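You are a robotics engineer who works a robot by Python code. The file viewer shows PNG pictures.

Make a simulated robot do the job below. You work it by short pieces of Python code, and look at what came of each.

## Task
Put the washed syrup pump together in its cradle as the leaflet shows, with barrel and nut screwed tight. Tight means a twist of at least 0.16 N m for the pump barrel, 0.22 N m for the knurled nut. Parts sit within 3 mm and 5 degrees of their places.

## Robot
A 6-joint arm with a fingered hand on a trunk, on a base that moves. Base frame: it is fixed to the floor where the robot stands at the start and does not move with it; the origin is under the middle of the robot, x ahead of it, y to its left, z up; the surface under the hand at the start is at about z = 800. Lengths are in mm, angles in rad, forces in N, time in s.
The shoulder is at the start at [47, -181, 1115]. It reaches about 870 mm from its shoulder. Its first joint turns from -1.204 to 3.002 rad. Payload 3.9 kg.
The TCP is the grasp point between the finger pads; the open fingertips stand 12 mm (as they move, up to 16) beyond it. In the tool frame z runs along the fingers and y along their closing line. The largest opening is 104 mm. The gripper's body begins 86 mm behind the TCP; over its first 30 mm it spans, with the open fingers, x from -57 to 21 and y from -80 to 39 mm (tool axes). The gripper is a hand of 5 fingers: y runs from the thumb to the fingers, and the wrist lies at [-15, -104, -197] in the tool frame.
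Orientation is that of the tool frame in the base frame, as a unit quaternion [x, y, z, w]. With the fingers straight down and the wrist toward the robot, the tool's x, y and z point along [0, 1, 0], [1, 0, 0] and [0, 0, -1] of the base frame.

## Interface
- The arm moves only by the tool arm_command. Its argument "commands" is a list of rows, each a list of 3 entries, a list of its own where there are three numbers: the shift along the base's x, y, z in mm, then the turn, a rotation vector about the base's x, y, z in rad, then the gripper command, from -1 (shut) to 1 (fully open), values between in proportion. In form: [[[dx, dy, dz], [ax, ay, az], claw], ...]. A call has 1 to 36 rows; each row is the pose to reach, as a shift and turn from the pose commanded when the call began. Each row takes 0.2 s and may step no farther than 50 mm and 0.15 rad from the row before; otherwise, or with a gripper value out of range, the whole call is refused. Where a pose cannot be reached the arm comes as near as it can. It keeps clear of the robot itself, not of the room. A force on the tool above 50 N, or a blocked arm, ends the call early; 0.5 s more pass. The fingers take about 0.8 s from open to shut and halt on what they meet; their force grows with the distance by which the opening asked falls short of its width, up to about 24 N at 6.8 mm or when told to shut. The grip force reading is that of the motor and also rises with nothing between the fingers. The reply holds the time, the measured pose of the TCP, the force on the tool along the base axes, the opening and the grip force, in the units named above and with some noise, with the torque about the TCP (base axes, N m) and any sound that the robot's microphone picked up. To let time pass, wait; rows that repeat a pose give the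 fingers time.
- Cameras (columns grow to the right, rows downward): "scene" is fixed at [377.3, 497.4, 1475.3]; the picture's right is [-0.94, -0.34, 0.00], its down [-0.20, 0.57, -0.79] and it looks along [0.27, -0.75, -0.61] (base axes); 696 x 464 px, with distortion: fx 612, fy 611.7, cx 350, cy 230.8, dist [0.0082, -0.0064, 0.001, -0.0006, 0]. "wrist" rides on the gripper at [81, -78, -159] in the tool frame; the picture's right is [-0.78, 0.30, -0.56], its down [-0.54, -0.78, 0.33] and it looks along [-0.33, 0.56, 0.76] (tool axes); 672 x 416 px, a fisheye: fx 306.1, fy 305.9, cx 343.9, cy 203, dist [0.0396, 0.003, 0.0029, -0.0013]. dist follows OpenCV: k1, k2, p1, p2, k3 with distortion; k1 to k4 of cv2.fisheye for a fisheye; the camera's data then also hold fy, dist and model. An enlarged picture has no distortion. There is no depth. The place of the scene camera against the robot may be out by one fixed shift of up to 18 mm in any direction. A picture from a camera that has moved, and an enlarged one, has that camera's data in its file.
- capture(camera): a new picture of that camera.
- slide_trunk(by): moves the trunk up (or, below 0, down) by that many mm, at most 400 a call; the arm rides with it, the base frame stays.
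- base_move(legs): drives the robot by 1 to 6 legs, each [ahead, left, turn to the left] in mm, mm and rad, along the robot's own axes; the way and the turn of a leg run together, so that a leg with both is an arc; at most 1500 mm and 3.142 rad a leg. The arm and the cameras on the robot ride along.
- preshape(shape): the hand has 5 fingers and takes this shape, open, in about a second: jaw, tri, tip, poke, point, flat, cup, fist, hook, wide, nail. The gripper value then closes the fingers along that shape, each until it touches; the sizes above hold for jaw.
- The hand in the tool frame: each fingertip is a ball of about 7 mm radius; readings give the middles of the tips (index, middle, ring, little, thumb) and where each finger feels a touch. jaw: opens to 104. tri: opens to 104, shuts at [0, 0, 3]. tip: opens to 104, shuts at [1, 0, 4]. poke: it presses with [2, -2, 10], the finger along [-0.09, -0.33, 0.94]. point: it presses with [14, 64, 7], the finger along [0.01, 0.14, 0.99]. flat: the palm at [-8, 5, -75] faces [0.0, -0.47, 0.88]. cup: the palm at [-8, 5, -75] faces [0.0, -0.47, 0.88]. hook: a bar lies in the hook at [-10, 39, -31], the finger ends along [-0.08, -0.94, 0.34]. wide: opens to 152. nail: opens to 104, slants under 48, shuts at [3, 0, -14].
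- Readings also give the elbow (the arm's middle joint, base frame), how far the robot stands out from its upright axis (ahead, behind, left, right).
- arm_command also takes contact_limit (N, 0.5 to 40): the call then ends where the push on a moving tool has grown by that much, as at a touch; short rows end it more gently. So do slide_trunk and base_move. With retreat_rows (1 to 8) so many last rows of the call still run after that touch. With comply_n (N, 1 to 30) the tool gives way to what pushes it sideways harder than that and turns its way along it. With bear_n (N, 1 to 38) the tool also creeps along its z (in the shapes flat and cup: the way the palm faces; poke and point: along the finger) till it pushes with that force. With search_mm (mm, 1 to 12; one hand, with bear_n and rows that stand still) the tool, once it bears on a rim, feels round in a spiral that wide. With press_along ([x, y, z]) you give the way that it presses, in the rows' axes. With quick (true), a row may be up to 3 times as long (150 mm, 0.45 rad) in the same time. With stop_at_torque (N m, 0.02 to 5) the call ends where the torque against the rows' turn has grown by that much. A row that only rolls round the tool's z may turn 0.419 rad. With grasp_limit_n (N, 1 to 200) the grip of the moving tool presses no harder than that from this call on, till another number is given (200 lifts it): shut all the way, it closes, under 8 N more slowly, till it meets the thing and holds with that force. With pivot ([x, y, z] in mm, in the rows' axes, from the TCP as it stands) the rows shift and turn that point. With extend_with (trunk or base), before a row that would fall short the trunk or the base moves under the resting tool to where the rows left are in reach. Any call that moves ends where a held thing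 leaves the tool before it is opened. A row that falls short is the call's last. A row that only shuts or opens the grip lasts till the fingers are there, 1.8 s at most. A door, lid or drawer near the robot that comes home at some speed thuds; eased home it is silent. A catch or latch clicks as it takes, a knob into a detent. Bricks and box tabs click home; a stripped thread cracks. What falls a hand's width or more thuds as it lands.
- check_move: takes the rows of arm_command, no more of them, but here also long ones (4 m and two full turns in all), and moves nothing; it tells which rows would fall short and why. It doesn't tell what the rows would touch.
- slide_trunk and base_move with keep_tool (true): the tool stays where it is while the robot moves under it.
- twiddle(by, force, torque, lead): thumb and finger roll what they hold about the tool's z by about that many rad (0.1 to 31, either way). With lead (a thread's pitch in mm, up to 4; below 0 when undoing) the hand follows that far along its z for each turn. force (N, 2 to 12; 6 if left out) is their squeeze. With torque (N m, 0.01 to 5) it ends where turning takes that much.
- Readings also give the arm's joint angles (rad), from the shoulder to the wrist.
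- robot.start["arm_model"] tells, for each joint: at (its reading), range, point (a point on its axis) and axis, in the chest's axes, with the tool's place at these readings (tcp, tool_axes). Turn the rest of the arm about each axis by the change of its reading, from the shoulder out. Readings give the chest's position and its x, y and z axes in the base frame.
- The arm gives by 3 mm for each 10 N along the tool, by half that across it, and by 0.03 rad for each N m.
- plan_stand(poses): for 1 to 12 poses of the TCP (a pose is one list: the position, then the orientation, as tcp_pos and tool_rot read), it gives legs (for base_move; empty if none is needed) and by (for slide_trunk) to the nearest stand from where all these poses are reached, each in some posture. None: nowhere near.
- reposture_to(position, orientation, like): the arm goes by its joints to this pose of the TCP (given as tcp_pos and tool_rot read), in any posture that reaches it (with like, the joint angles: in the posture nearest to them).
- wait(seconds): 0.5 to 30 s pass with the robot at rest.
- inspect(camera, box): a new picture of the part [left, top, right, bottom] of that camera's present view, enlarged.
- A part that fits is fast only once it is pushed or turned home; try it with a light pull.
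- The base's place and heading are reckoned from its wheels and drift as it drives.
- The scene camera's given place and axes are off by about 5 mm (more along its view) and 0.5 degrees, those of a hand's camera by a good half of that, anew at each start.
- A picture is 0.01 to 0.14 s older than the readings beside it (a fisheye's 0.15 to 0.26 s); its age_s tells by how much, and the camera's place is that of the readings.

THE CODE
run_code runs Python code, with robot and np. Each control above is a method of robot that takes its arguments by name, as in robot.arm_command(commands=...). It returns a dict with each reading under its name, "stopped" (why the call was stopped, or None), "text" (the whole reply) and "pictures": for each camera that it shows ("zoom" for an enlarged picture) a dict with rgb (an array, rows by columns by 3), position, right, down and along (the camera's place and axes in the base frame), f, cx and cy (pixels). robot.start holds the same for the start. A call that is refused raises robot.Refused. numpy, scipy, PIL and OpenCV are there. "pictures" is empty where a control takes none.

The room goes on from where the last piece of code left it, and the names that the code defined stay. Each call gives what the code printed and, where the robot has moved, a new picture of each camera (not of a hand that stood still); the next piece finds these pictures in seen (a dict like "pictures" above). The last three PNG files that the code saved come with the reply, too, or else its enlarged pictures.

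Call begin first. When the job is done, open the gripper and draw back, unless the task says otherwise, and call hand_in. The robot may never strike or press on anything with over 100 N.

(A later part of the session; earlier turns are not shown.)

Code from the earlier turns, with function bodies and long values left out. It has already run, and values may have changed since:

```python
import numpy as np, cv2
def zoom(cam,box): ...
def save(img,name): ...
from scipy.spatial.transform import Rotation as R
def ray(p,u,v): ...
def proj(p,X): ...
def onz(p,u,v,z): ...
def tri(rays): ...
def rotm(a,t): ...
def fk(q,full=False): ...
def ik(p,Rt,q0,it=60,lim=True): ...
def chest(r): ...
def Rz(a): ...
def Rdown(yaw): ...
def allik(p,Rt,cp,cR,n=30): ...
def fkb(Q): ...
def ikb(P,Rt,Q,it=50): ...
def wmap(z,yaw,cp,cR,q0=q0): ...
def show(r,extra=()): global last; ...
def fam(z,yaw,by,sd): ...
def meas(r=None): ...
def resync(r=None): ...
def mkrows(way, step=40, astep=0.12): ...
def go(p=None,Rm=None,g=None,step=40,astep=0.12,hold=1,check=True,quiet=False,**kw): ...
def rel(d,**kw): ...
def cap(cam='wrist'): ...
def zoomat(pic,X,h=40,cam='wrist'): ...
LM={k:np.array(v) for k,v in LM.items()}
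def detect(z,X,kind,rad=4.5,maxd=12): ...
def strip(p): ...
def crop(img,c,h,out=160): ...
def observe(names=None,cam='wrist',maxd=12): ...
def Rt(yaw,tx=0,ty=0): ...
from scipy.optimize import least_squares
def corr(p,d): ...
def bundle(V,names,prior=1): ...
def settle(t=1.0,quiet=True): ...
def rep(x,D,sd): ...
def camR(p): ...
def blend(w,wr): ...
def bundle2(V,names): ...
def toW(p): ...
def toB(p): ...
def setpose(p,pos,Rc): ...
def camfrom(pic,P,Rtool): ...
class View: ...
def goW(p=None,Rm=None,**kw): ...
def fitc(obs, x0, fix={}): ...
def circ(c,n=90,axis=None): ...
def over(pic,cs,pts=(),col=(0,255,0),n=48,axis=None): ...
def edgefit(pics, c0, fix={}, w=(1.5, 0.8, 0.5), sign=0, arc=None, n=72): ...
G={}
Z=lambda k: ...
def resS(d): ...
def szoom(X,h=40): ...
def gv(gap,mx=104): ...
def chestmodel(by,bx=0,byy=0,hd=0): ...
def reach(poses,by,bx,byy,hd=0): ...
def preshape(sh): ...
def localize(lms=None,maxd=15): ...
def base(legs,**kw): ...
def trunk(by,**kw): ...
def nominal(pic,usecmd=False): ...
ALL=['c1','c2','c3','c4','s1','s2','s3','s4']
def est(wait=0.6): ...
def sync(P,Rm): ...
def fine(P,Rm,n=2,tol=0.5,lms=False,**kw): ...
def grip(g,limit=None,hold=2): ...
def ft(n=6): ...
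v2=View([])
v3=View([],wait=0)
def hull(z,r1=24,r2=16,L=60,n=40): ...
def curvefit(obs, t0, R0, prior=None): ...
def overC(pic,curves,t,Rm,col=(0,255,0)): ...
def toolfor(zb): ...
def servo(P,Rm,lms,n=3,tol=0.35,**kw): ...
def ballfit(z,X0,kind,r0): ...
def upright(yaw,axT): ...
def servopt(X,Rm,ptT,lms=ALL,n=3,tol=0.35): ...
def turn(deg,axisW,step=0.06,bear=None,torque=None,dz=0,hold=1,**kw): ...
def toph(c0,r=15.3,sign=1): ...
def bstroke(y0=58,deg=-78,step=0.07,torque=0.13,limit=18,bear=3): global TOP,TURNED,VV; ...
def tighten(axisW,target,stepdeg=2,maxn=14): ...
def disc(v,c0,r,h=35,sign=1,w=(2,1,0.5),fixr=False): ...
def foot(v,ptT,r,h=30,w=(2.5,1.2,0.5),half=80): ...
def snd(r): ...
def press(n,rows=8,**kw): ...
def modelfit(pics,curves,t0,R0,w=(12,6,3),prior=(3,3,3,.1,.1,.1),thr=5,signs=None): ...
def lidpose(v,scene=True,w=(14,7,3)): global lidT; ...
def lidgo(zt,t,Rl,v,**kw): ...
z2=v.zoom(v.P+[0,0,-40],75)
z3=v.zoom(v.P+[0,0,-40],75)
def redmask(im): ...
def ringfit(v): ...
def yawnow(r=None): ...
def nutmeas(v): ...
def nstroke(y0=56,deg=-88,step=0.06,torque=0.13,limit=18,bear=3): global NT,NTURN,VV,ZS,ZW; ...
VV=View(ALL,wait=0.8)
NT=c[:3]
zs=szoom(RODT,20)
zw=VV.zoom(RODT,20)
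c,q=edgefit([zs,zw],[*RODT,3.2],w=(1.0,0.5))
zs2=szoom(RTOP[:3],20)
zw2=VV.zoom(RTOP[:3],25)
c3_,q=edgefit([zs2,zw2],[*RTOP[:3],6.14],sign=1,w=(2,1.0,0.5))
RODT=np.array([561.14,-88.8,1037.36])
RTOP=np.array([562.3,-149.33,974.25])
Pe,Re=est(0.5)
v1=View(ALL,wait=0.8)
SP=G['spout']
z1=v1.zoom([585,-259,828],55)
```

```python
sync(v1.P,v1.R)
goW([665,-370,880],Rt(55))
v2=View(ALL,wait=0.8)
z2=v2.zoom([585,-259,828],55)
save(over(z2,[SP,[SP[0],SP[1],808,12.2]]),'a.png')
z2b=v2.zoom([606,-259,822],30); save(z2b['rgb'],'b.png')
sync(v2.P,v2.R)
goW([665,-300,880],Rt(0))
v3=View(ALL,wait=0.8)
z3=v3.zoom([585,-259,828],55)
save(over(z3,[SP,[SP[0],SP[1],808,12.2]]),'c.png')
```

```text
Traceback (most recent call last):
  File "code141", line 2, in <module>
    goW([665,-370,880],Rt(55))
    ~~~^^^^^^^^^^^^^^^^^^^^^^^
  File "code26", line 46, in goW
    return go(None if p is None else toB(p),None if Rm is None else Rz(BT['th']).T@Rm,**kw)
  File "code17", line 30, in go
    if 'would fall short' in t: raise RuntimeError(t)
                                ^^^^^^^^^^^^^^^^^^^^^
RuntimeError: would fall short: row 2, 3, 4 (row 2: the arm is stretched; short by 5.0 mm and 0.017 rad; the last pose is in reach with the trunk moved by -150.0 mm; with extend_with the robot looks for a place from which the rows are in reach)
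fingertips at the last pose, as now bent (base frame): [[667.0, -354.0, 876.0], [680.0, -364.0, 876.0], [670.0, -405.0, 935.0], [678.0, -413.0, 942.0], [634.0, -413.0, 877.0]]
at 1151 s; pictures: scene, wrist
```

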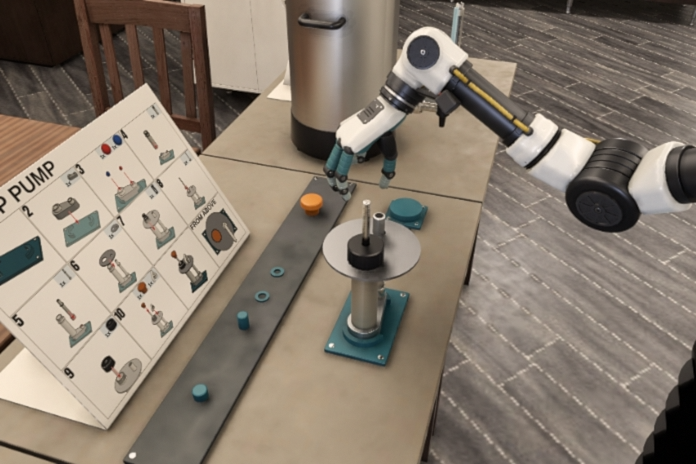

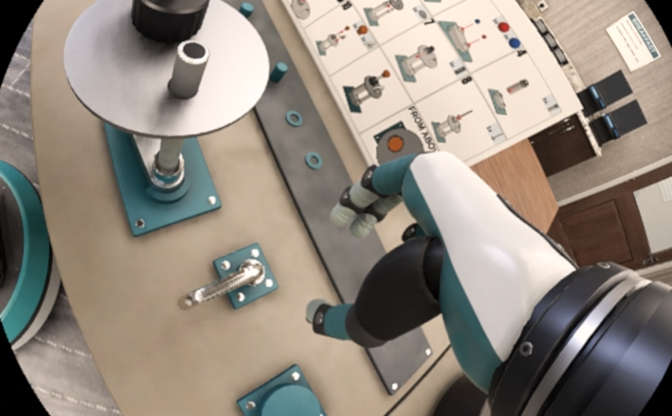

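```python
sync(v1.P,v1.R)
goW([615,-335,875],Rt(45))
v2=View(ALL,wait=0.8)
z2=v2.zoom([585,-259,828],55)
save(over(z2,[SP,[SP[0],SP[1],808,12.2]]),'a.png')
z2b=v2.zoom([606,-259,822],30); save(z2b['rgb'],'b.png')
sync(v2.P,v2.R)
goW([660,-285,875],Rt(0))
v3=View(ALL,wait=0.8)
z3=v3.zoom([585,-259,828],55)
save(over(z3,[SP,[SP[0],SP[1],808,12.2]]),'c.png')
```

```text
t 1152.5 tcp [603.2, -349.7, 874.1] rv° [ 0.2  0.  43.8] F [0.2, -0.6, 0.3] T [0.01, -0.01, -0.01] gap 50.9 gf 0.1 q [ 0.86  0.49  0.    1.    0.9  -1.52 -0.99] stop None
 view ['c1', 'c2', 'c3'] shift [-0.17 -0.   -0.27] res 0.04 P [ 615.11 -334.35  873.96]
t 1155.0 tcp [649.6, -298.8, 876.7] rv° [ 0.1  0.1 -1.3] F [0.3, -0.8, 0.3] T [-0.01, 0.02, 0.01] gap 50.9 gf 0.0 q [ 0.74  0.26  0.    1.24  0.27 -1.3  -0.09] stop None
 view ['c1', 'c2', 's1', 's2', 's4'] shift [-0.5  -0.12 -0.  ] res 0.23 P [ 659.88 -283.4   877.13]
at 1156 s; pictures: scene, wrist, a.png, b.png, c.png
```

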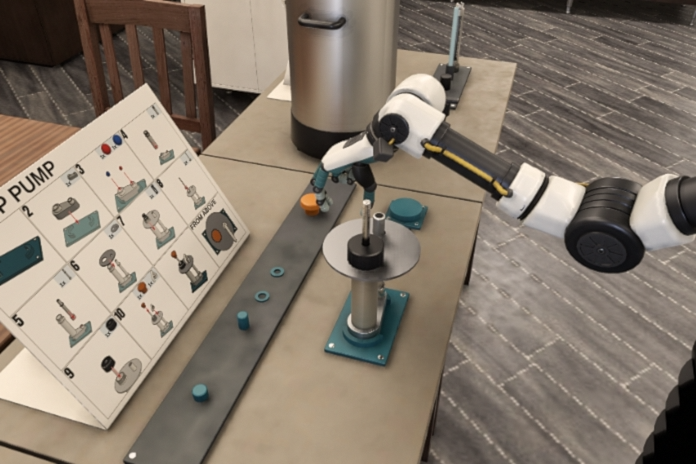

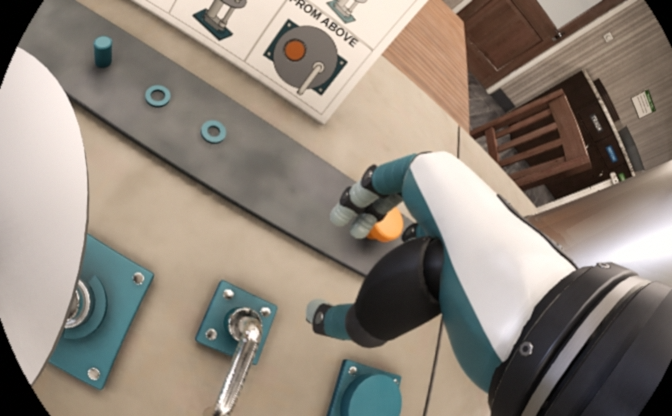

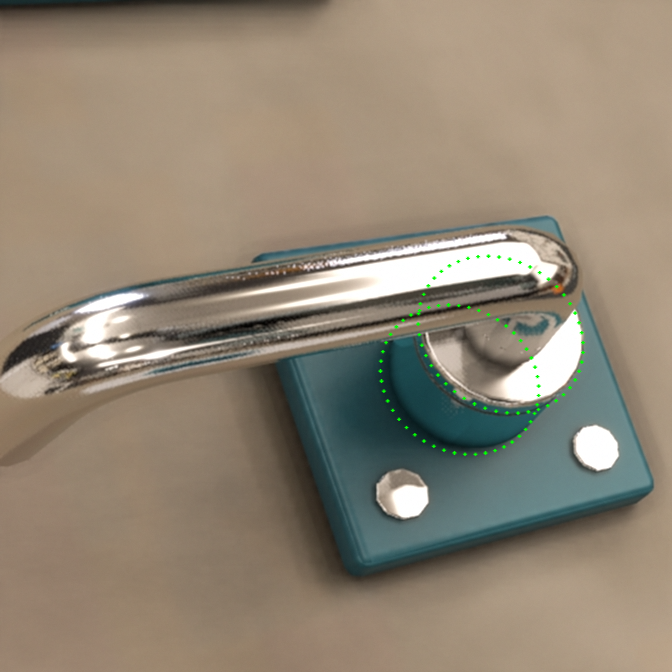

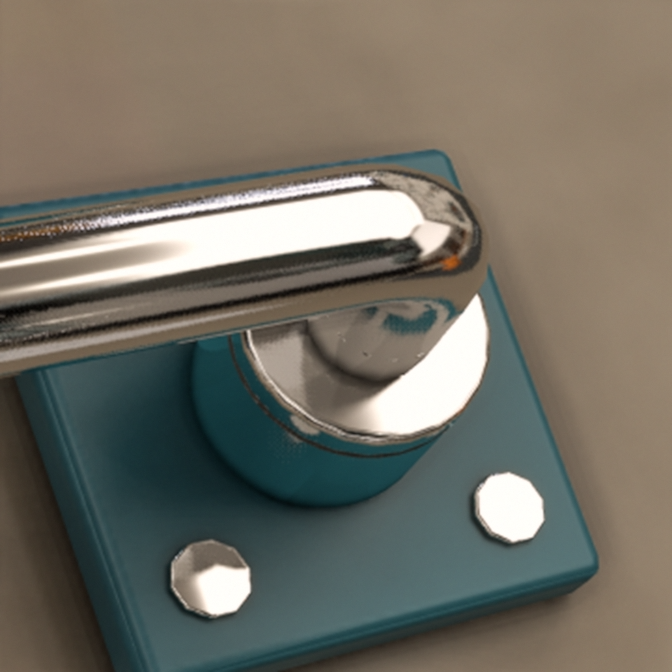

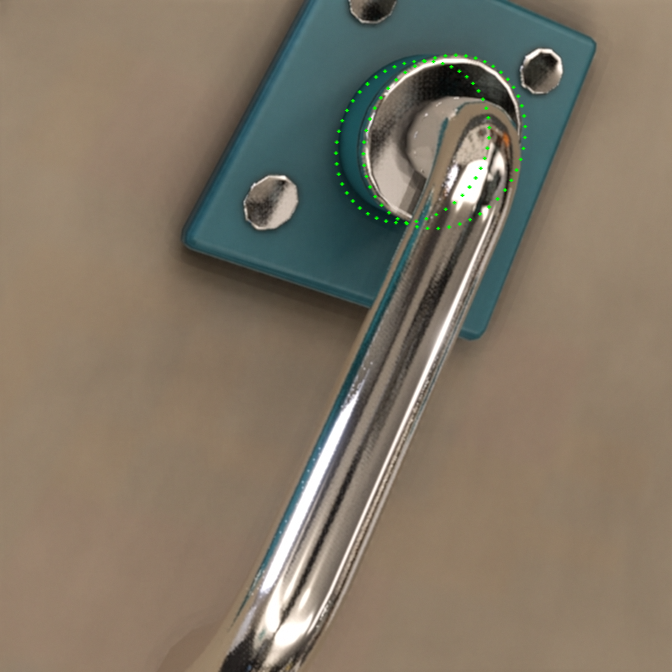

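```python
za=v1.zoom if False else None
# picked points of the top rim's outer edge (bright ring) in each view
obs=[(z1,[(432,212),(455,192),(490,186),(520,194),(548,280),(530,310),(500,323),(470,320)]),
     (z2b,[(243,335),(262,382),(300,419),(350,440),(400,442),(445,425),(478,390),(490,345),(482,305)]),
     (z3,[(364,150),(372,105),(398,72),(440,57),(480,65),(512,92),(375,190),(405,217)])]
c,e=fitc(obs,[606,-259,826,11.5]); print(c,e)
obs2=[(z2b,[(192,375),(205,430),(245,478),(300,503),(345,505),(385,490)]),(z3,[(341,150),(348,110),(372,75),(352,190),(375,213)]),(z1,[(395,262),(402,232),(420,212),(432,330),(455,334)])]
c2,e2=fitc(obs2,[606,-259,808,11.5]); print(c2,e2)
cs=[c,c2]
save(np.hstack([over(z1,cs),over(z2b,cs)]),'a.png'); save(over(z3,cs),'b.png')
```

```text
[ 605.99 -258.46  826.19   11.9 ] 0.66
[ 606.57 -258.58  810.46   12.3 ] 0.28
at 1156 s; pictures: a.png, b.png
```

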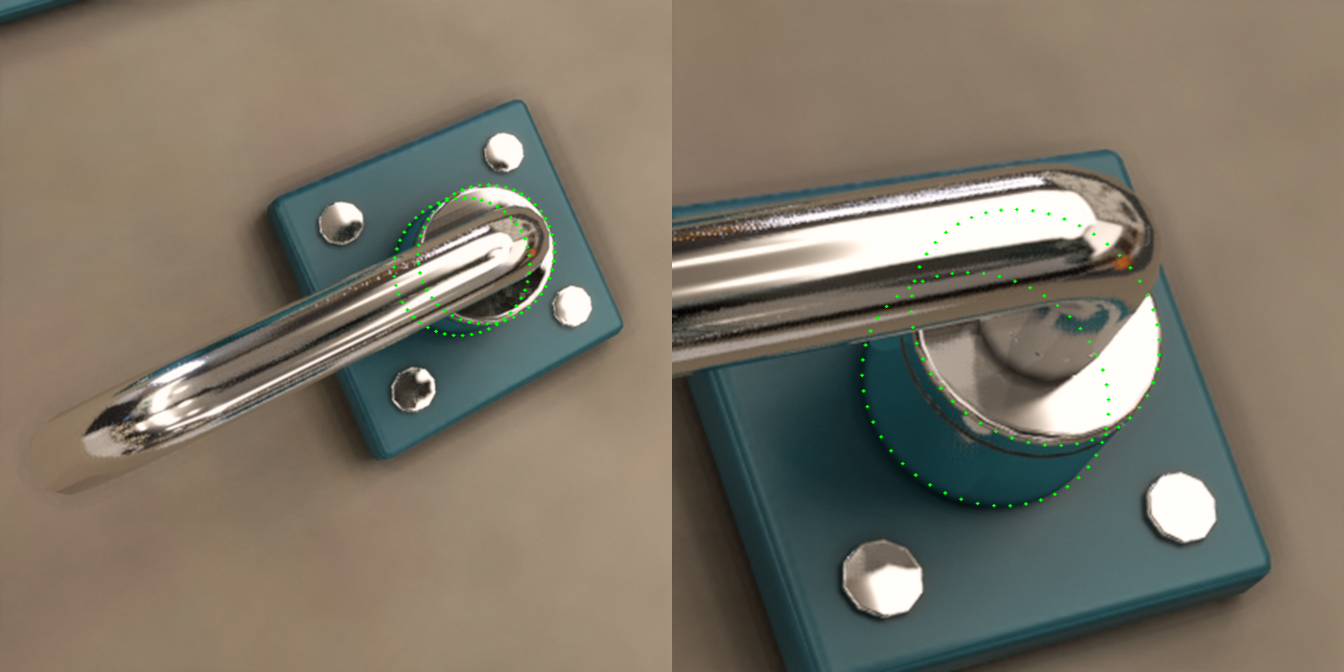

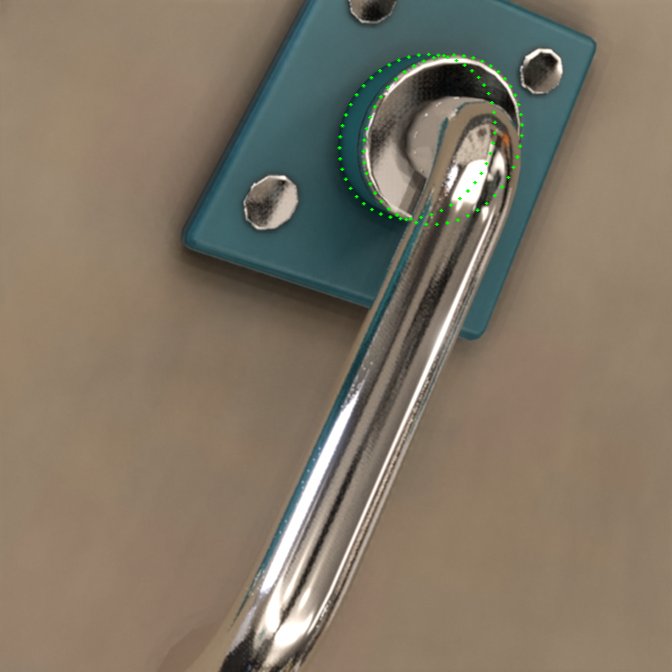

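```python
SPC=np.array([606.2,-258.5,826.2])
for z_,pts in [(z3,[((356+448)/2,350),((274+367)/2,550)]),(z1,[(400,(262+339)/2),(200,(343+425)/2)])]:
    A=onz(z_,*pts[0],843); B=onz(z_,*pts[1],843); print(A,B,np.degrees(np.arctan2(*(B-A)[[1,0]]))%360)
a=robot.inspect(camera='wrist',box=[255,10,355,110]); ZL=a['pictures']['zoom']; save(ZL['rgb'],'a.png')
print('plate axis',np.degrees(np.arctan2(*(LM['c3']+LM['c4']-LM['c1']-LM['c2'])[[1,0]])), 'pump axis',np.degrees(np.arctan2(*(NT-RTOP)[[1,0]])))
```

```text
[ 579.38 -261.18  843.  ] [ 557.68 -262.34  843.  ] 183.05442858948928
[ 584.77 -260.    843.  ] [ 555.15 -259.36  843.  ] 178.77453435749848
plate axis 92.09873674570524 pump axis 91.05035473211154
at 1156 s; pictures: a.png
```

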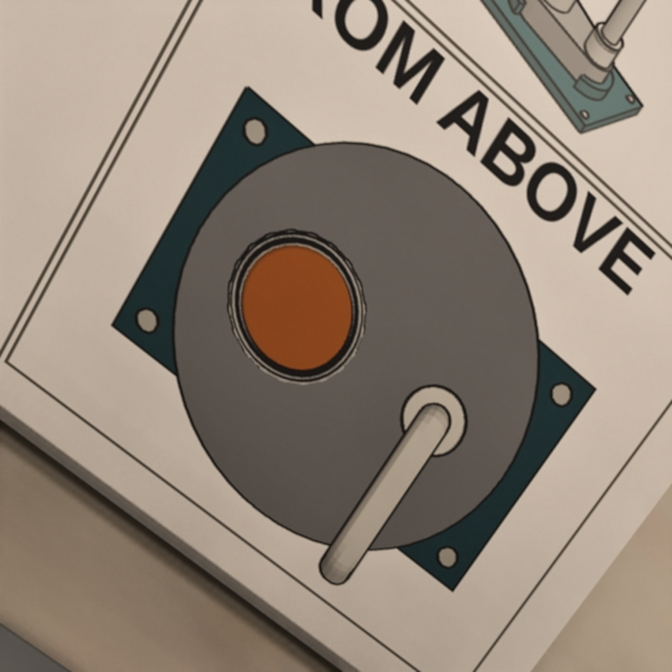

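```python
Hm=cv2.getPerspectiveTransform(np.float32([(255,131),(147,320),(447,556),(561,394)]),np.float32([LM[k][:2] for k in ('c4','c3','c2','c1')]))
P_=cv2.perspectiveTransform(np.float32([[(434,420),(335,569),(298,307)]]),Hm)[0]; print(P_, np.degrees(np.arctan2(*(P_[1]-P_[0])[[1,0]]))%360)
# rectified picture, 4 px per mm, x up, y left
A_=np.array([[0,-4,(-20)*4],[-4,0,650*4],[0,0,1.]])
im=cv2.warpPerspective(ZL['rgb'],A_@Hm,(760,700)); save(im,'a.png')
# the real tube, rectified at z=843 from both views
def rect(pic,z,x0=640,y0=-215,s=6,W=540,Hh=700):
    uu,vv=np.meshgrid(np.arange(W),np.arange(Hh)); X=np.c_[x0-vv.ravel()/s,y0-uu.ravel()/s,np.full(uu.size,z)]
    uv=proj(pic,X).astype(np.float32).reshape(Hh,W,2); return cv2.remap(pic['rgb'],uv[...,0],uv[...,1],cv2.INTER_LINEAR)
ims=[rect(p,843) for p in (z1,z2,z3)]
for im in ims:
    cv2.line(im,(int((258.5-215)*6),int((640-606.2)*6)),(int((258.5+70*np.sin(np.radians(2.1))-215)*6),int((640-536.2)*6)),(0,255,0),1)
save(np.hstack(ims),'b.png')
```

```text
[[ 563.23 -149.01]
 [ 496.8  -151.79]
 [ 561.37  -89.27]] 182.39784
at 1156 s; pictures: a.png, b.png
```

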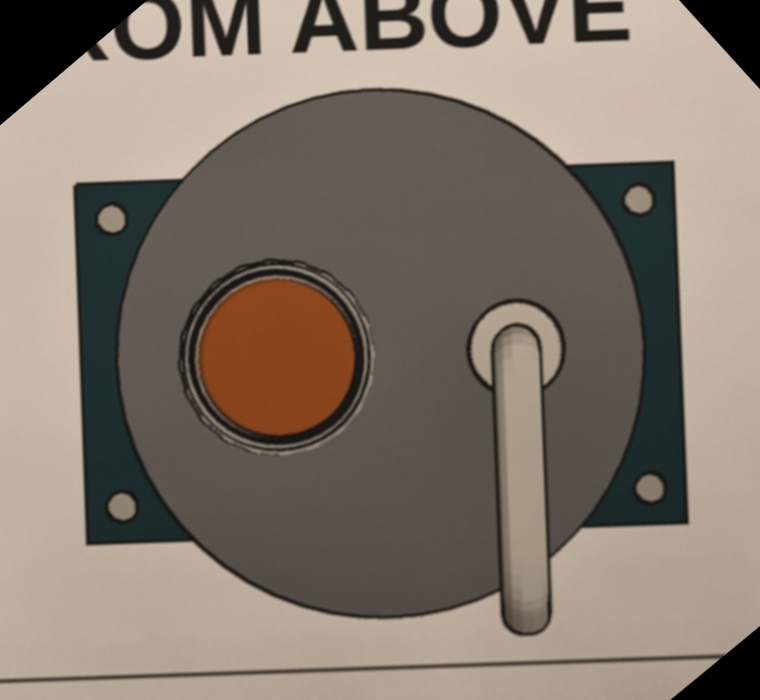

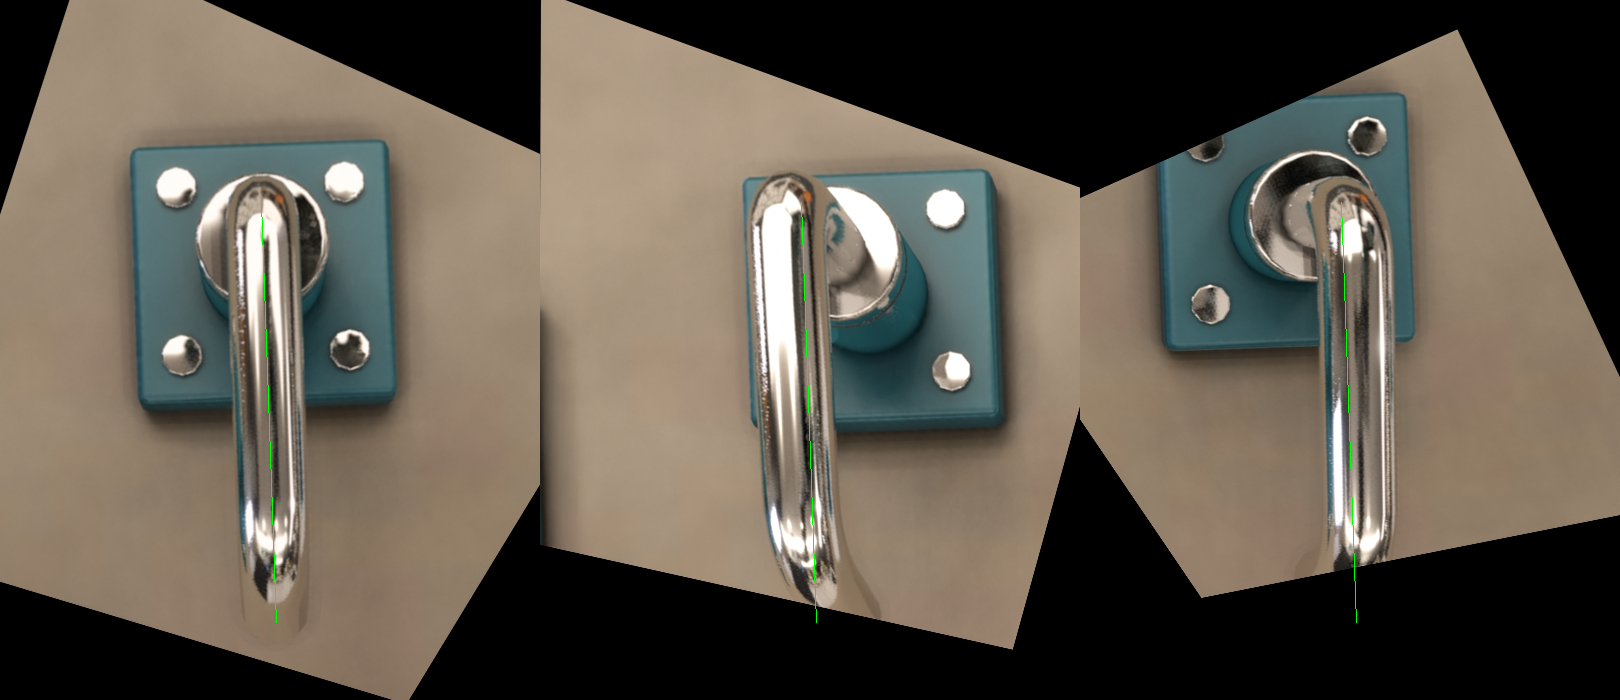

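```python
sync(v3.P,v3.R)
OFFS=np.array([1.2,-0.5,-2.0]); RS=Rt(65)
goW([625,-270,890],Rt(40),g=gv(44),quiet=True)
goW(SPC-RS@OFFS+[0,0,50],RS,quiet=True)
v=servopt(SPC+[0,0,45],RS,OFFS,n=2,tol=0.6)
r=goW(SPC-RS@OFFS,RS,step=3,contact_limit=3)
v=View(ALL,wait=0.8); print('collar in tool',v.R.T@(SPC-v.P))
z=v.zoom(SPC+[-10,0,5],55); save(over(z,[[*SPC,12]]),'a.png')
```

```text
servo ['c1', 'c2', 'c3', 's3'] pt at [ 606.39 -258.9   870.18] err [-0.19  0.4   1.02] [0.24 0.06 0.09] iter 1
t 1164.7 tcp [597.9, -273.6, 824.9] rv° [ 0.3 -0.2 63.8] F [-0.2, -0.6, -0.8] T [-0.01, 0.01, -0.02] gap 44.9 gf 0.1 q [ 0.87  0.36  0.    0.9   0.88 -1.59 -1.3 ] stop None
 view ['c1', 'c2', 'c3', 's3'] shift [ 0.12 -0.81  1.21] res 0.19 P [ 607.58 -258.69  825.42]
collar in tool [ 1.33 -0.41 -0.78]
at 1166 s; pictures: scene, wrist, a.png
```

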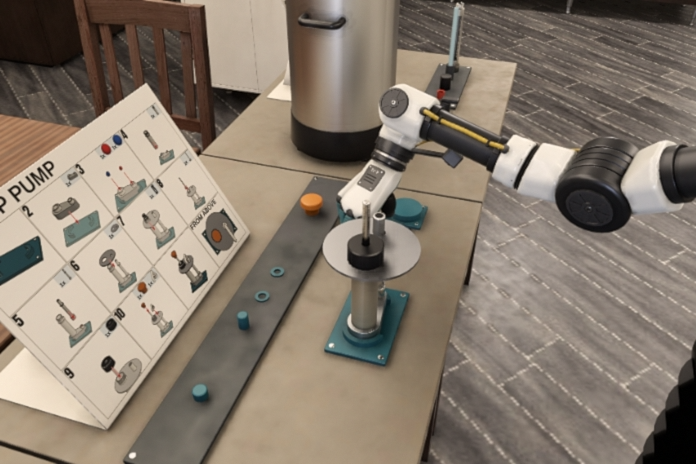

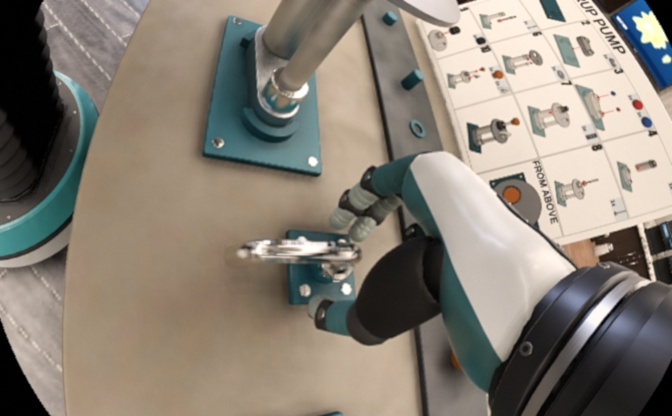

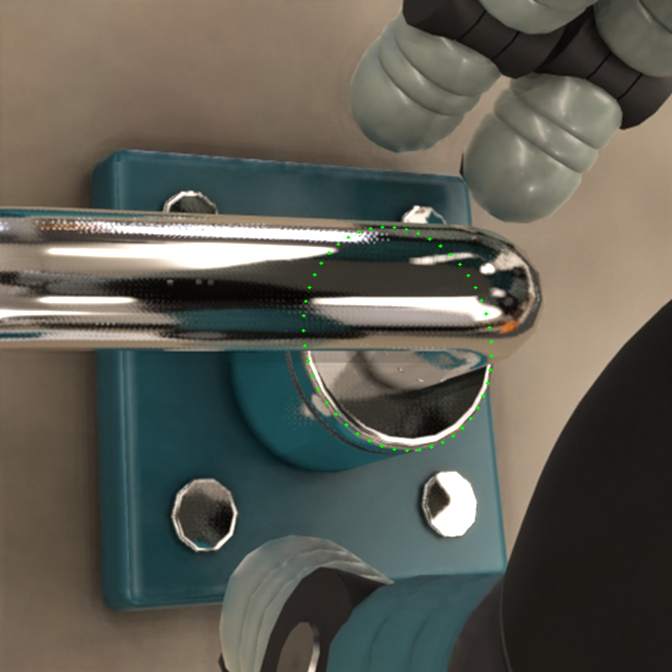

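```python
rel([0,0,-1.5],step=0.8,contact_limit=3,quiet=True)
vb=View(ALL,wait=0.8); print('collar in tool',vb.R.T@(SPC-vb.P))
zb=vb.zoom(SPC+[-28,0,12],75)
F0,T0=ft(3)
grip(-1,limit=12,hold=3)
F1,T1=ft(3)
va=View(ALL,wait=0.5); za=va.zoom(SPC+[-28,0,12],75)
save(np.hstack([over(zb,[[*SPC,12]]),over(za,[[*SPC,12]])]),'a.png')
```

```text
view ['c1', 'c2', 'c3', 's3'] shift [ 0.11 -0.68  0.6 ] res 0.22 P [ 607.38 -258.15  824.07]
collar in tool [ 0.93 -0.81 -2.13]
 F [ 0.13  0.07 -0.2 ] [0.19 0.21 0.24] T [ 7. 13. -3.] [12.  9. 12.] gap 44.9
t 1170.8 tcp [597.5, -272.4, 823.2] rv° [ 0.3 -0.2 63.8] F [1.6, 0.0, -0.3] T [0.0, -0.03, 0.04] gap 17.2 gf 8.2 q [ 0.87  0.36  0.    0.9   0.88 -1.59 -1.3 ] stop None
   tips [[9.8, 13.8, 4.7], [-9.0, 12.7, 3.4], [-24.6, -7.0, -59.4]] [0.1, -17.6, 2.5] touch [[7.5, 9.1, 3.7], [-5.7, 8.8, 3.9], None, None, [0.4, -11.2, 3.0]]
 F [1.17 0.17 0.3 ] [0.12 0.05 0.49] T [-10.  -7.   0.] [22. 12. 22.] gap 16.1
 view ['c1', 'c2', 'c3', 's1'] shift [ 0.25 -0.12 -0.12] res 0.46 P [ 607.7  -257.47  823.47]
at 1173 s; pictures: scene, wrist, a.png
```

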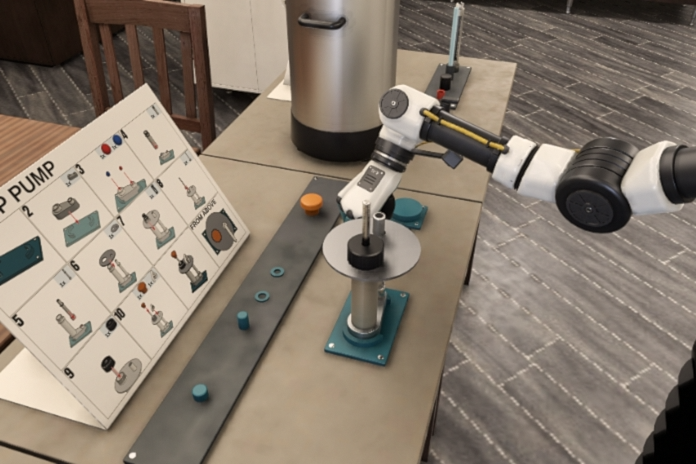

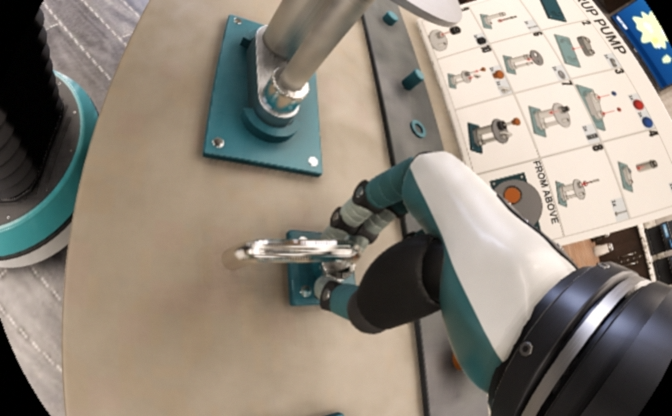

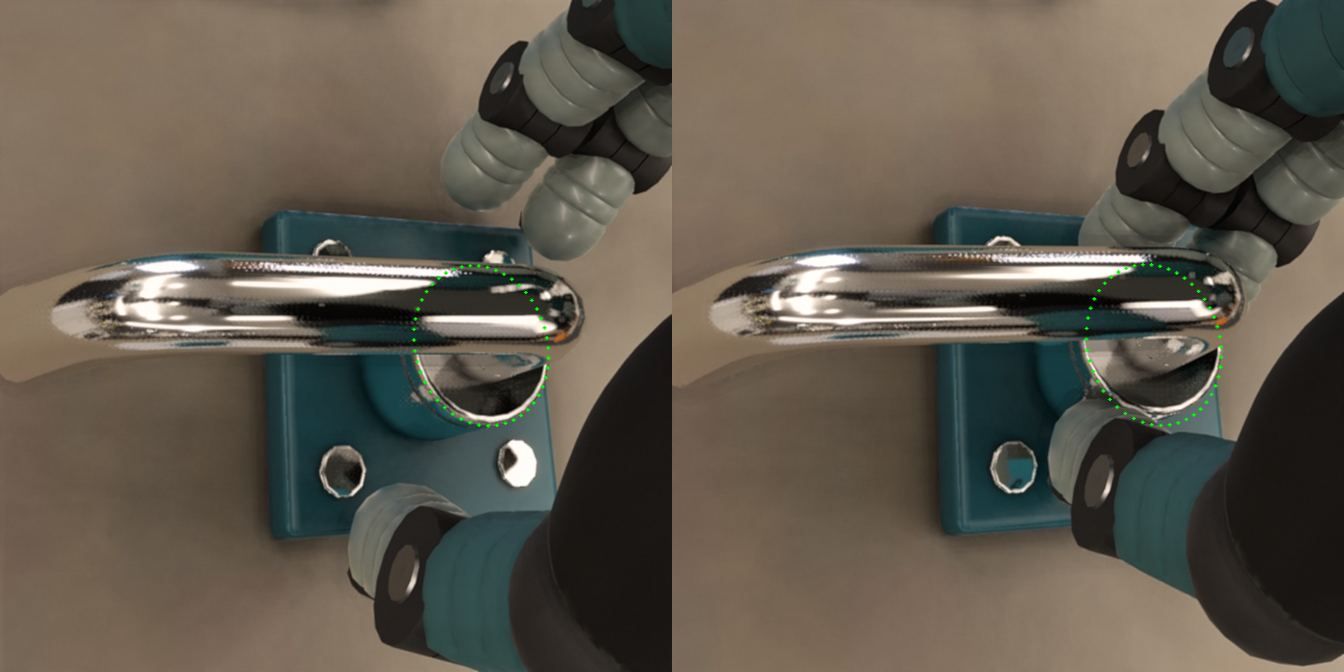

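```python
rel([0.5,0,0],quiet=True)
rel([0,0,24],step=1.5,contact_limit=6)
F2,T2=ft(4)
vc=View(ALL,wait=0.5); ptS=va.R.T@(SPC-va.P); print(ptS)
X=vc.P+vc.R@ptS
zc=vc.zoom(X+[-28,0,12],75)
save(np.hstack([over(za,[[*SPC,12]]),over(zc,[[*X,12]])]),'a.png'); print(last['fingertips'],last.get('touch'))
```

```text
t 1177.0 tcp [598.7, -273.0, 847.2] rv° [ 0.3 -0.2 63.8] F [0.4, 0.2, -1.5] T [-0.05, 0.0, 0.01] gap 15.9 gf 8.3 q [ 0.87  0.36  0.    0.97  0.88 -1.64 -1.25] stop None
 F [-0.1  -0.05 -0.43] [0.55 0.45 0.33] T [ 5. 25. -8.] [21. 11. 26.] gap 15.9
 view ['c1', 'c2', 'c3', 's3'] shift [-0.   -0.71  0.21] res 0.15 P [ 608.87 -258.42  847.69]
[ 0.94 -1.56 -2.73]
[[9.1, 13.2, 3.4], [-9.0, 12.2, 4.0], [-24.7, -4.5, -65.5], [-37.3, -6.6, -70.6], [0.5, -18.2, 3.1]] [[7.1, 9.4, 4.0], [-5.7, 8.1, 4.6], None, None, [0.1, -12.9, 3.2]]
at 1180 s; pictures: scene, wrist, a.png
```

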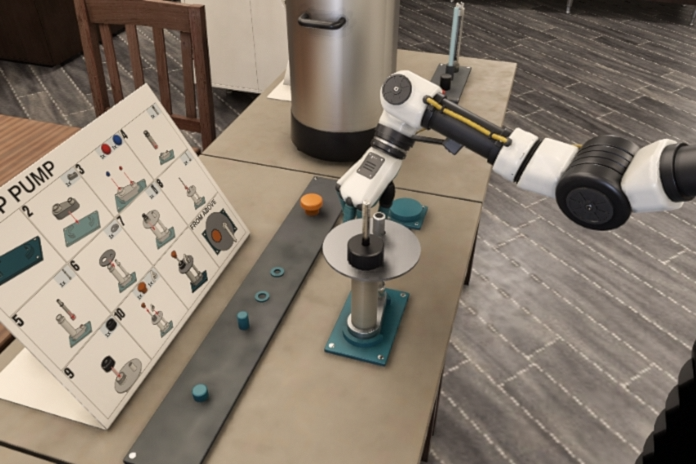

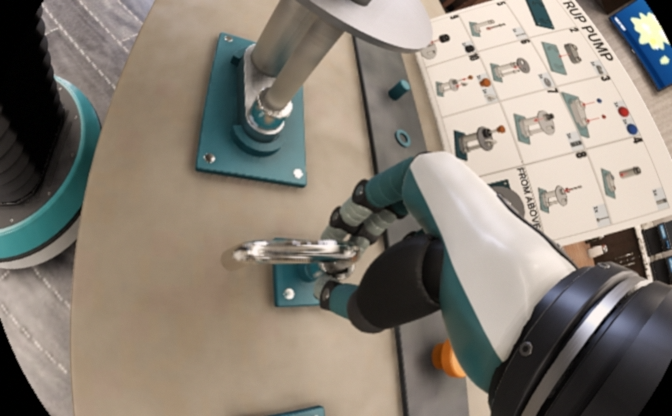

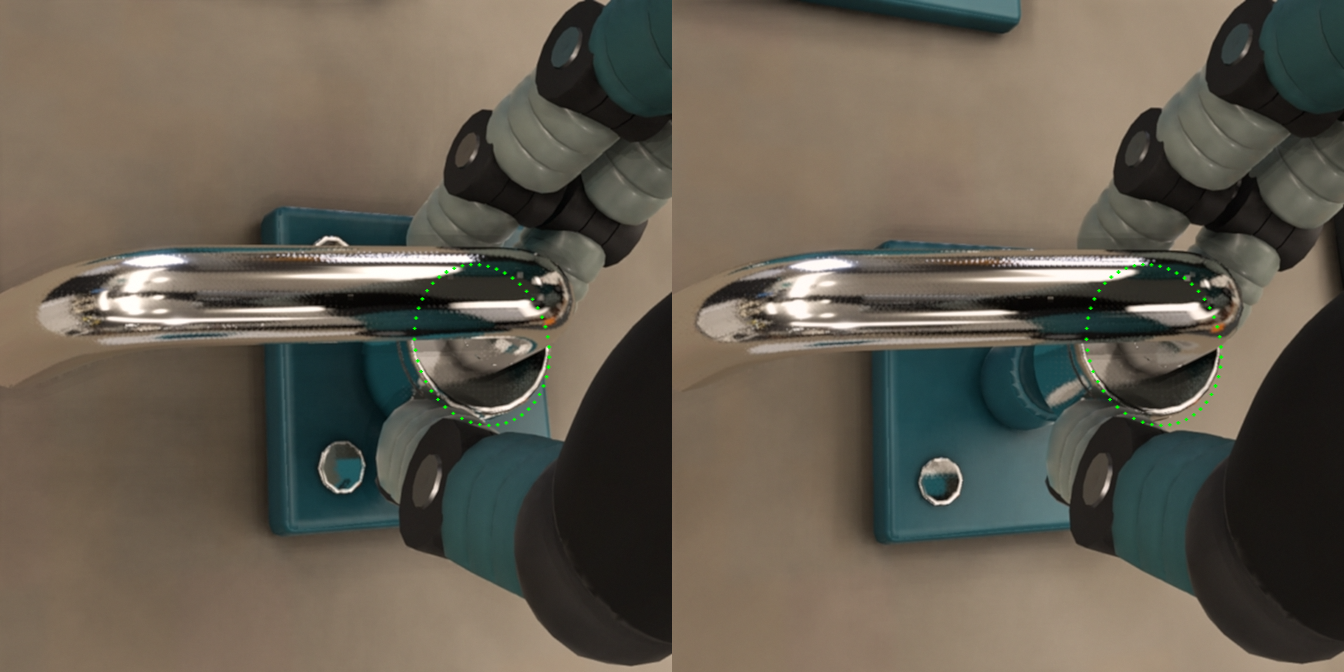

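```python
reach([([562,-149,h],Rt(y)) for y in (60,70) for h in (1020,975)],153,-2,146)
sync(vc.P,vc.R)
goW([610,-262,990],RS,step=20)
trunk(50)
base([[-20,80,0]])
v=localize(ALL)
X=v.P+v.R@ptS; print(v.P)
zc=v.zoom(X+[-28,0,12],75); zs=szoom(X+[-25,0,5],45)
save(zc['rgb'],'a.png'); save(zs['rgb'],'b.png')
```

```text
[ 562 -149 1020] e 0.000 [ 0.79  0.41  0.    1.44  0.96 -1.84 -0.83] elbow [ 248. -167. 1084.] wrist [ 523. -247. 1217.]
   [ 562 -149  975] e 0.000 [ 0.73  0.39  0.    1.39  0.94 -1.76 -0.9 ] elbow [ 237. -163. 1068.] wrist [ 523. -247. 1172.]
   [ 562 -149 1020] e 0.000 [ 0.85  0.39  0.    1.33  0.99 -1.92 -1.01] elbow [ 262. -163. 1098.] wrist [ 540. -252. 1217.]
   [ 562 -149  975] e 0.000 [ 0.8   0.38  0.    1.28  0.96 -1.84 -1.09] elbow [ 253. -159. 1083.] wrist [ 540. -252. 1172.]
t 1181.5 tcp [598.8, -275.2, 989.2] rv° [-0.3 -0.1 64.2] F [0.7, 0.2, -0.3] T [0.01, -0.02, 0.01] gap 15.8 gf 9.1 q [ 1.    0.41  0.    1.2   0.95 -1.91 -1.02] stop None
t 1182.8 tcp [598.6, -277.2, 1037.9] rv° [-0.2  0.  64.3] F [-0.2, 0.6, 0.5] T [0.03, 0.0, 0.01] gap 15.8 gf 8.6 q [ 1.01  0.4   0.    1.13  0.92 -1.89 -1.05] stop None ('trunk travel left (down, up)', [-379.0, 79.0])
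t 1185.1 tcp [581.1, -195.2, 1039.0] rv° [-0.2  0.  64.2] F [0.6, -0.5, -1.1] T [0.02, -0.03, -0.02] gap 15.8 gf 7.9 q [ 1.01  0.4   0.    1.13  0.92 -1.89 -1.05] stop None ('robot x, y, heading', [-1.1, 150.4, -0.029])
 localize with ['c1', 'c2', 's1', 's2', 's3', 's4']
 shift [ 0.03 -0.06  0.15] turn° 0.05 res [-0.02  0.1   0.12  0.04  0.17 -0.61  0.16  0.02 -0.16  0.51 -0.47 -0.2 ] BT 1.11 [5.3  2.95 0.  ]
[ 589.92 -180.02 1039.87]
at 1187 s; pictures: scene, wrist, a.png, b.png
```

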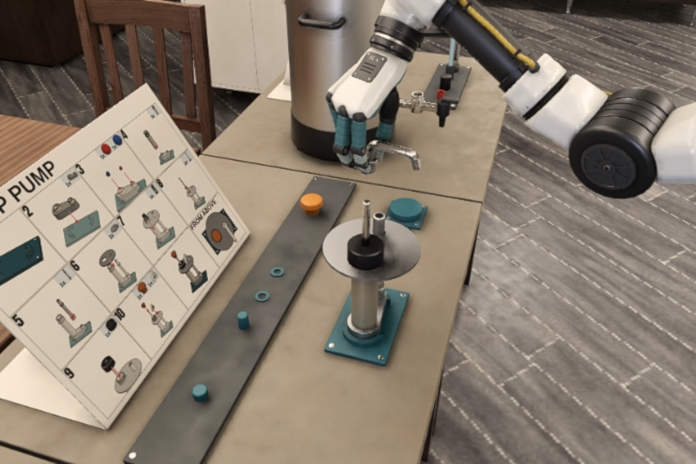

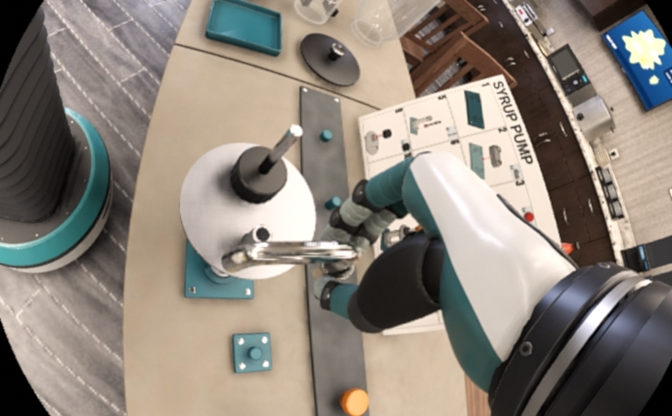

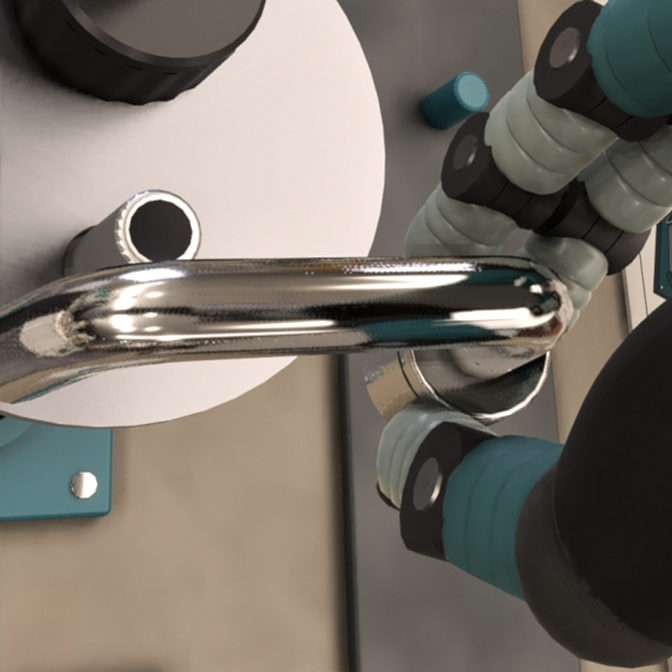

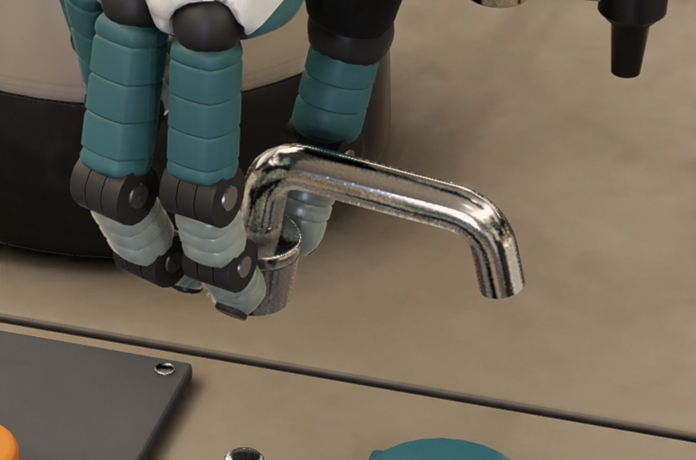

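```python
def cline(m,n=14):
    h1,L,h2,L2,h3,R1,R2=m[:7]
    P=[np.array([0,0.]),np.array([0,h1]),np.array([L,h2]),np.array([L2,h3])]; out=[P[0]]
    for i,Rr in ((1,R1),(2,R2)):
        a=P[i-1]-P[i]; b=P[i+1]-P[i]; a/=np.linalg.norm(a); b/=np.linalg.norm(b); th=np.arccos(a@b); d=Rr/np.tan(th/2)
        A=P[i]+a*d; B=P[i]+b*d; w=np.sin(th/2)
        for t in np.linspace(0,1,n): out.append(((1-t)**2*A+2*w*t*(1-t)*P[i]+t*t*B)/((1-t)**2+2*w*t*(1-t)+t*t))
    out.append(P[3]); o=np.array(out); return np.c_[o[:,0],np.zeros(len(o)),o[:,1]]
def raydist(o,d,C):
    Q=C-o; Q=Q-np.outer(Q@d,d); A=Q[:-1]; B=Q[1:]-Q[:-1]; t=np.clip(-(A*B).sum(1)/((B*B).sum(1)+1e-12),0,1); return np.linalg.norm(A+B*t[:,None],axis=1).min()
def spose(x): return np.array(x[:3]),R.from_rotvec(np.radians([x[3],x[4],0])).as_matrix()@Rz(np.radians(x[5]))
def sres(m,x,obs):
    t,Rm=spose(x); C=cline(m)@Rm.T+t; out=[]
    for pic,kind,pts in obs:
        for p in pts:
            o,d=ray(pic,*p); d=d/np.linalg.norm(d)
            if kind=='tube': out.append(raydist(o,d,C)-m[7])
            elif kind=='side': out.append(raydist(o,d,np.array([[0,0,5],[0,0,-25.]])@Rm.T+t)-12)
            else:
                zz=0 if kind=='top' else -17; ol=Rm.T@(o-t); dl=Rm.T@d; X=ol+dl*(zz-ol[2])/dl[2]; out.append(np.hypot(X[0],X[1])-(11.8 if kind=='top' else 12))
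    return np.array(out)
stand=[(zb,'tube',[(10,288),(60,269),(110,256),(200,253),(300,254),(400,258),(500,262),(555,275),(582,310),(10,381),(60,366),(120,353),(200,350),(300,351),(400,352)]),
 (z2,'tube',[(20,335),(60,305),(100,288),(200,272),(300,257),(400,241),(500,227),(550,238),(580,280),(100,411),(200,380),(300,356),(400,337)]),
 (z3,'tube',[(425,175),(356,350),(274,550),(240,625),(515,170),(448,350),(367,550),(325,635)]),
 (z1,'tube',[(60,420),(120,381),(200,343),(300,300),(400,259),(490,210),(80,492),(200,425),(300,383),(400,339)])]
now=[(zc,'tube',[(0,312),(50,281),(100,267),(200,261),(300,259),(400,258),(500,257),(545,268),(570,300),(400,349),(300,354),(200,362),(120,371),(60,386),(10,403)]),
 (zc,'top',[(412,352),(420,378),(440,403),(490,421),(525,408),(546,380),(550,355)]),(zc,'foot',[(366,381),(372,398),(383,415)]),
 (zs,'tube',[(250,168),(275,147),(300,144),(350,155),(400,169),(450,183),(490,198),(512,230),(524,280),(290,190),(330,199),(400,218),(460,237),(472,255),(481,290),(284,210),(279,245),(244,195)]),
 (zs,'top',[(290,216),(300,228),(300,245),(285,259),(262,263)]),(zs,'side',[(298,260),(291,295)]),(zs,'foot',[(285,306),(270,313),(255,315)])]
m0=np.array([22,58,19,67,2,10,12,6.]); x0=np.r_[X,0,0,182]
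def allres(p): return np.r_[sres(p[:8],np.r_[SPC,0,0,p[14]],stand),sres(p[:8],p[8:14],now),(p[:8]-m0)/30]
s=least_squares(allres,np.r_[m0,x0,182],loss='soft_l1',f_scale=0.3); SM=s.x[:8]; xs=s.x[8:14]; print(SM,xs,s.x[14],np.abs(s.fun).mean()); print(s.fun.round(1))
def sover(pic,m,x):
    t,Rm=spose(x); im=overC(pic,[circ([0,0,0,11.8],48),circ([0,0,-17,12],48)],t,Rm); C=cline(m); C=np.vstack([np.linspace(C[i],C[i+1],1+int(np.linalg.norm(C[i+1]-C[i])/2),endpoint=False) for i in range(len(C)-1)])@Rm.T+t
    T=np.gradient(C,axis=0); n=np.cross(T,C-pic['position']); n/=np.linalg.norm(n,axis=1)[:,None]
    for u,v_ in proj(pic,np.vstack([C+n*m[7],C-n*m[7]])): cv2.circle(im,(int(round(u*16)),int(round(v_*16))),16,(0,255,0),-1,cv2.LINE_AA,4)
    return im
save(np.hstack([sover(zc,SM,xs),sover(zb,SM,np.r_[SPC,0,0,s.x[14]])]),'a.png'); save(sover(zs,SM,xs),'b.png')
save(np.hstack([sover(z2,SM,np.r_[SPC,0,0,s.x[14]]),sover(z3,SM,np.r_[SPC,0,0,s.x[14]])]),'c.png')
```

```text
[24.9  58.54 20.86 66.52  0.74 12.2   5.86  5.72] [ 588.11 -180.06 1042.33   -2.9    -6.13  183.96] 181.9072288469664 0.3140123260112748
[ 0.1  0.5  0.2 -0.3  0.1  0.1  0.1 -0.2 -0.3  0.  -0.9 -0.7 -0.2 -0.1  0.  -0.6 -0.4  0.1  0.  -0.1 -0.1 -0.  -0.3 -0.5  0.9  0.7  0.2  0.2  0.2 -0.3 -1.4
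 -1.6 -0.5 -0.4  0.1 -0.5 -0.9  0.3  0.4 -0.  -0.8  0.4  0.1 -1.4 -0.5  0.3 -0.2  0.6  0.1  0.1  0.  -0.1 -0.1  0.   0.1 -0.  -0.1  0.2  0.6 -0.1 -0.1 -0.3
 -0.   0.   0.   0.1  0.3  0.2 -0.1 -0.  -0.1  0.2  0.6  0.1  0.2  0.4  0.5  0.1 -0.  -0.1 -0.4  0.5  0.1  0.4  0.   0.   0.5  0.8 -1.   1.1  0.4  0.   0.7
  1.1 -0.3 -0.8  0.   0.4  0.7  0.1  0.   0.1 -0.  -0.   0.1 -0.2 -0. ]
at 1187 s; pictures: a.png, b.png, c.png
```

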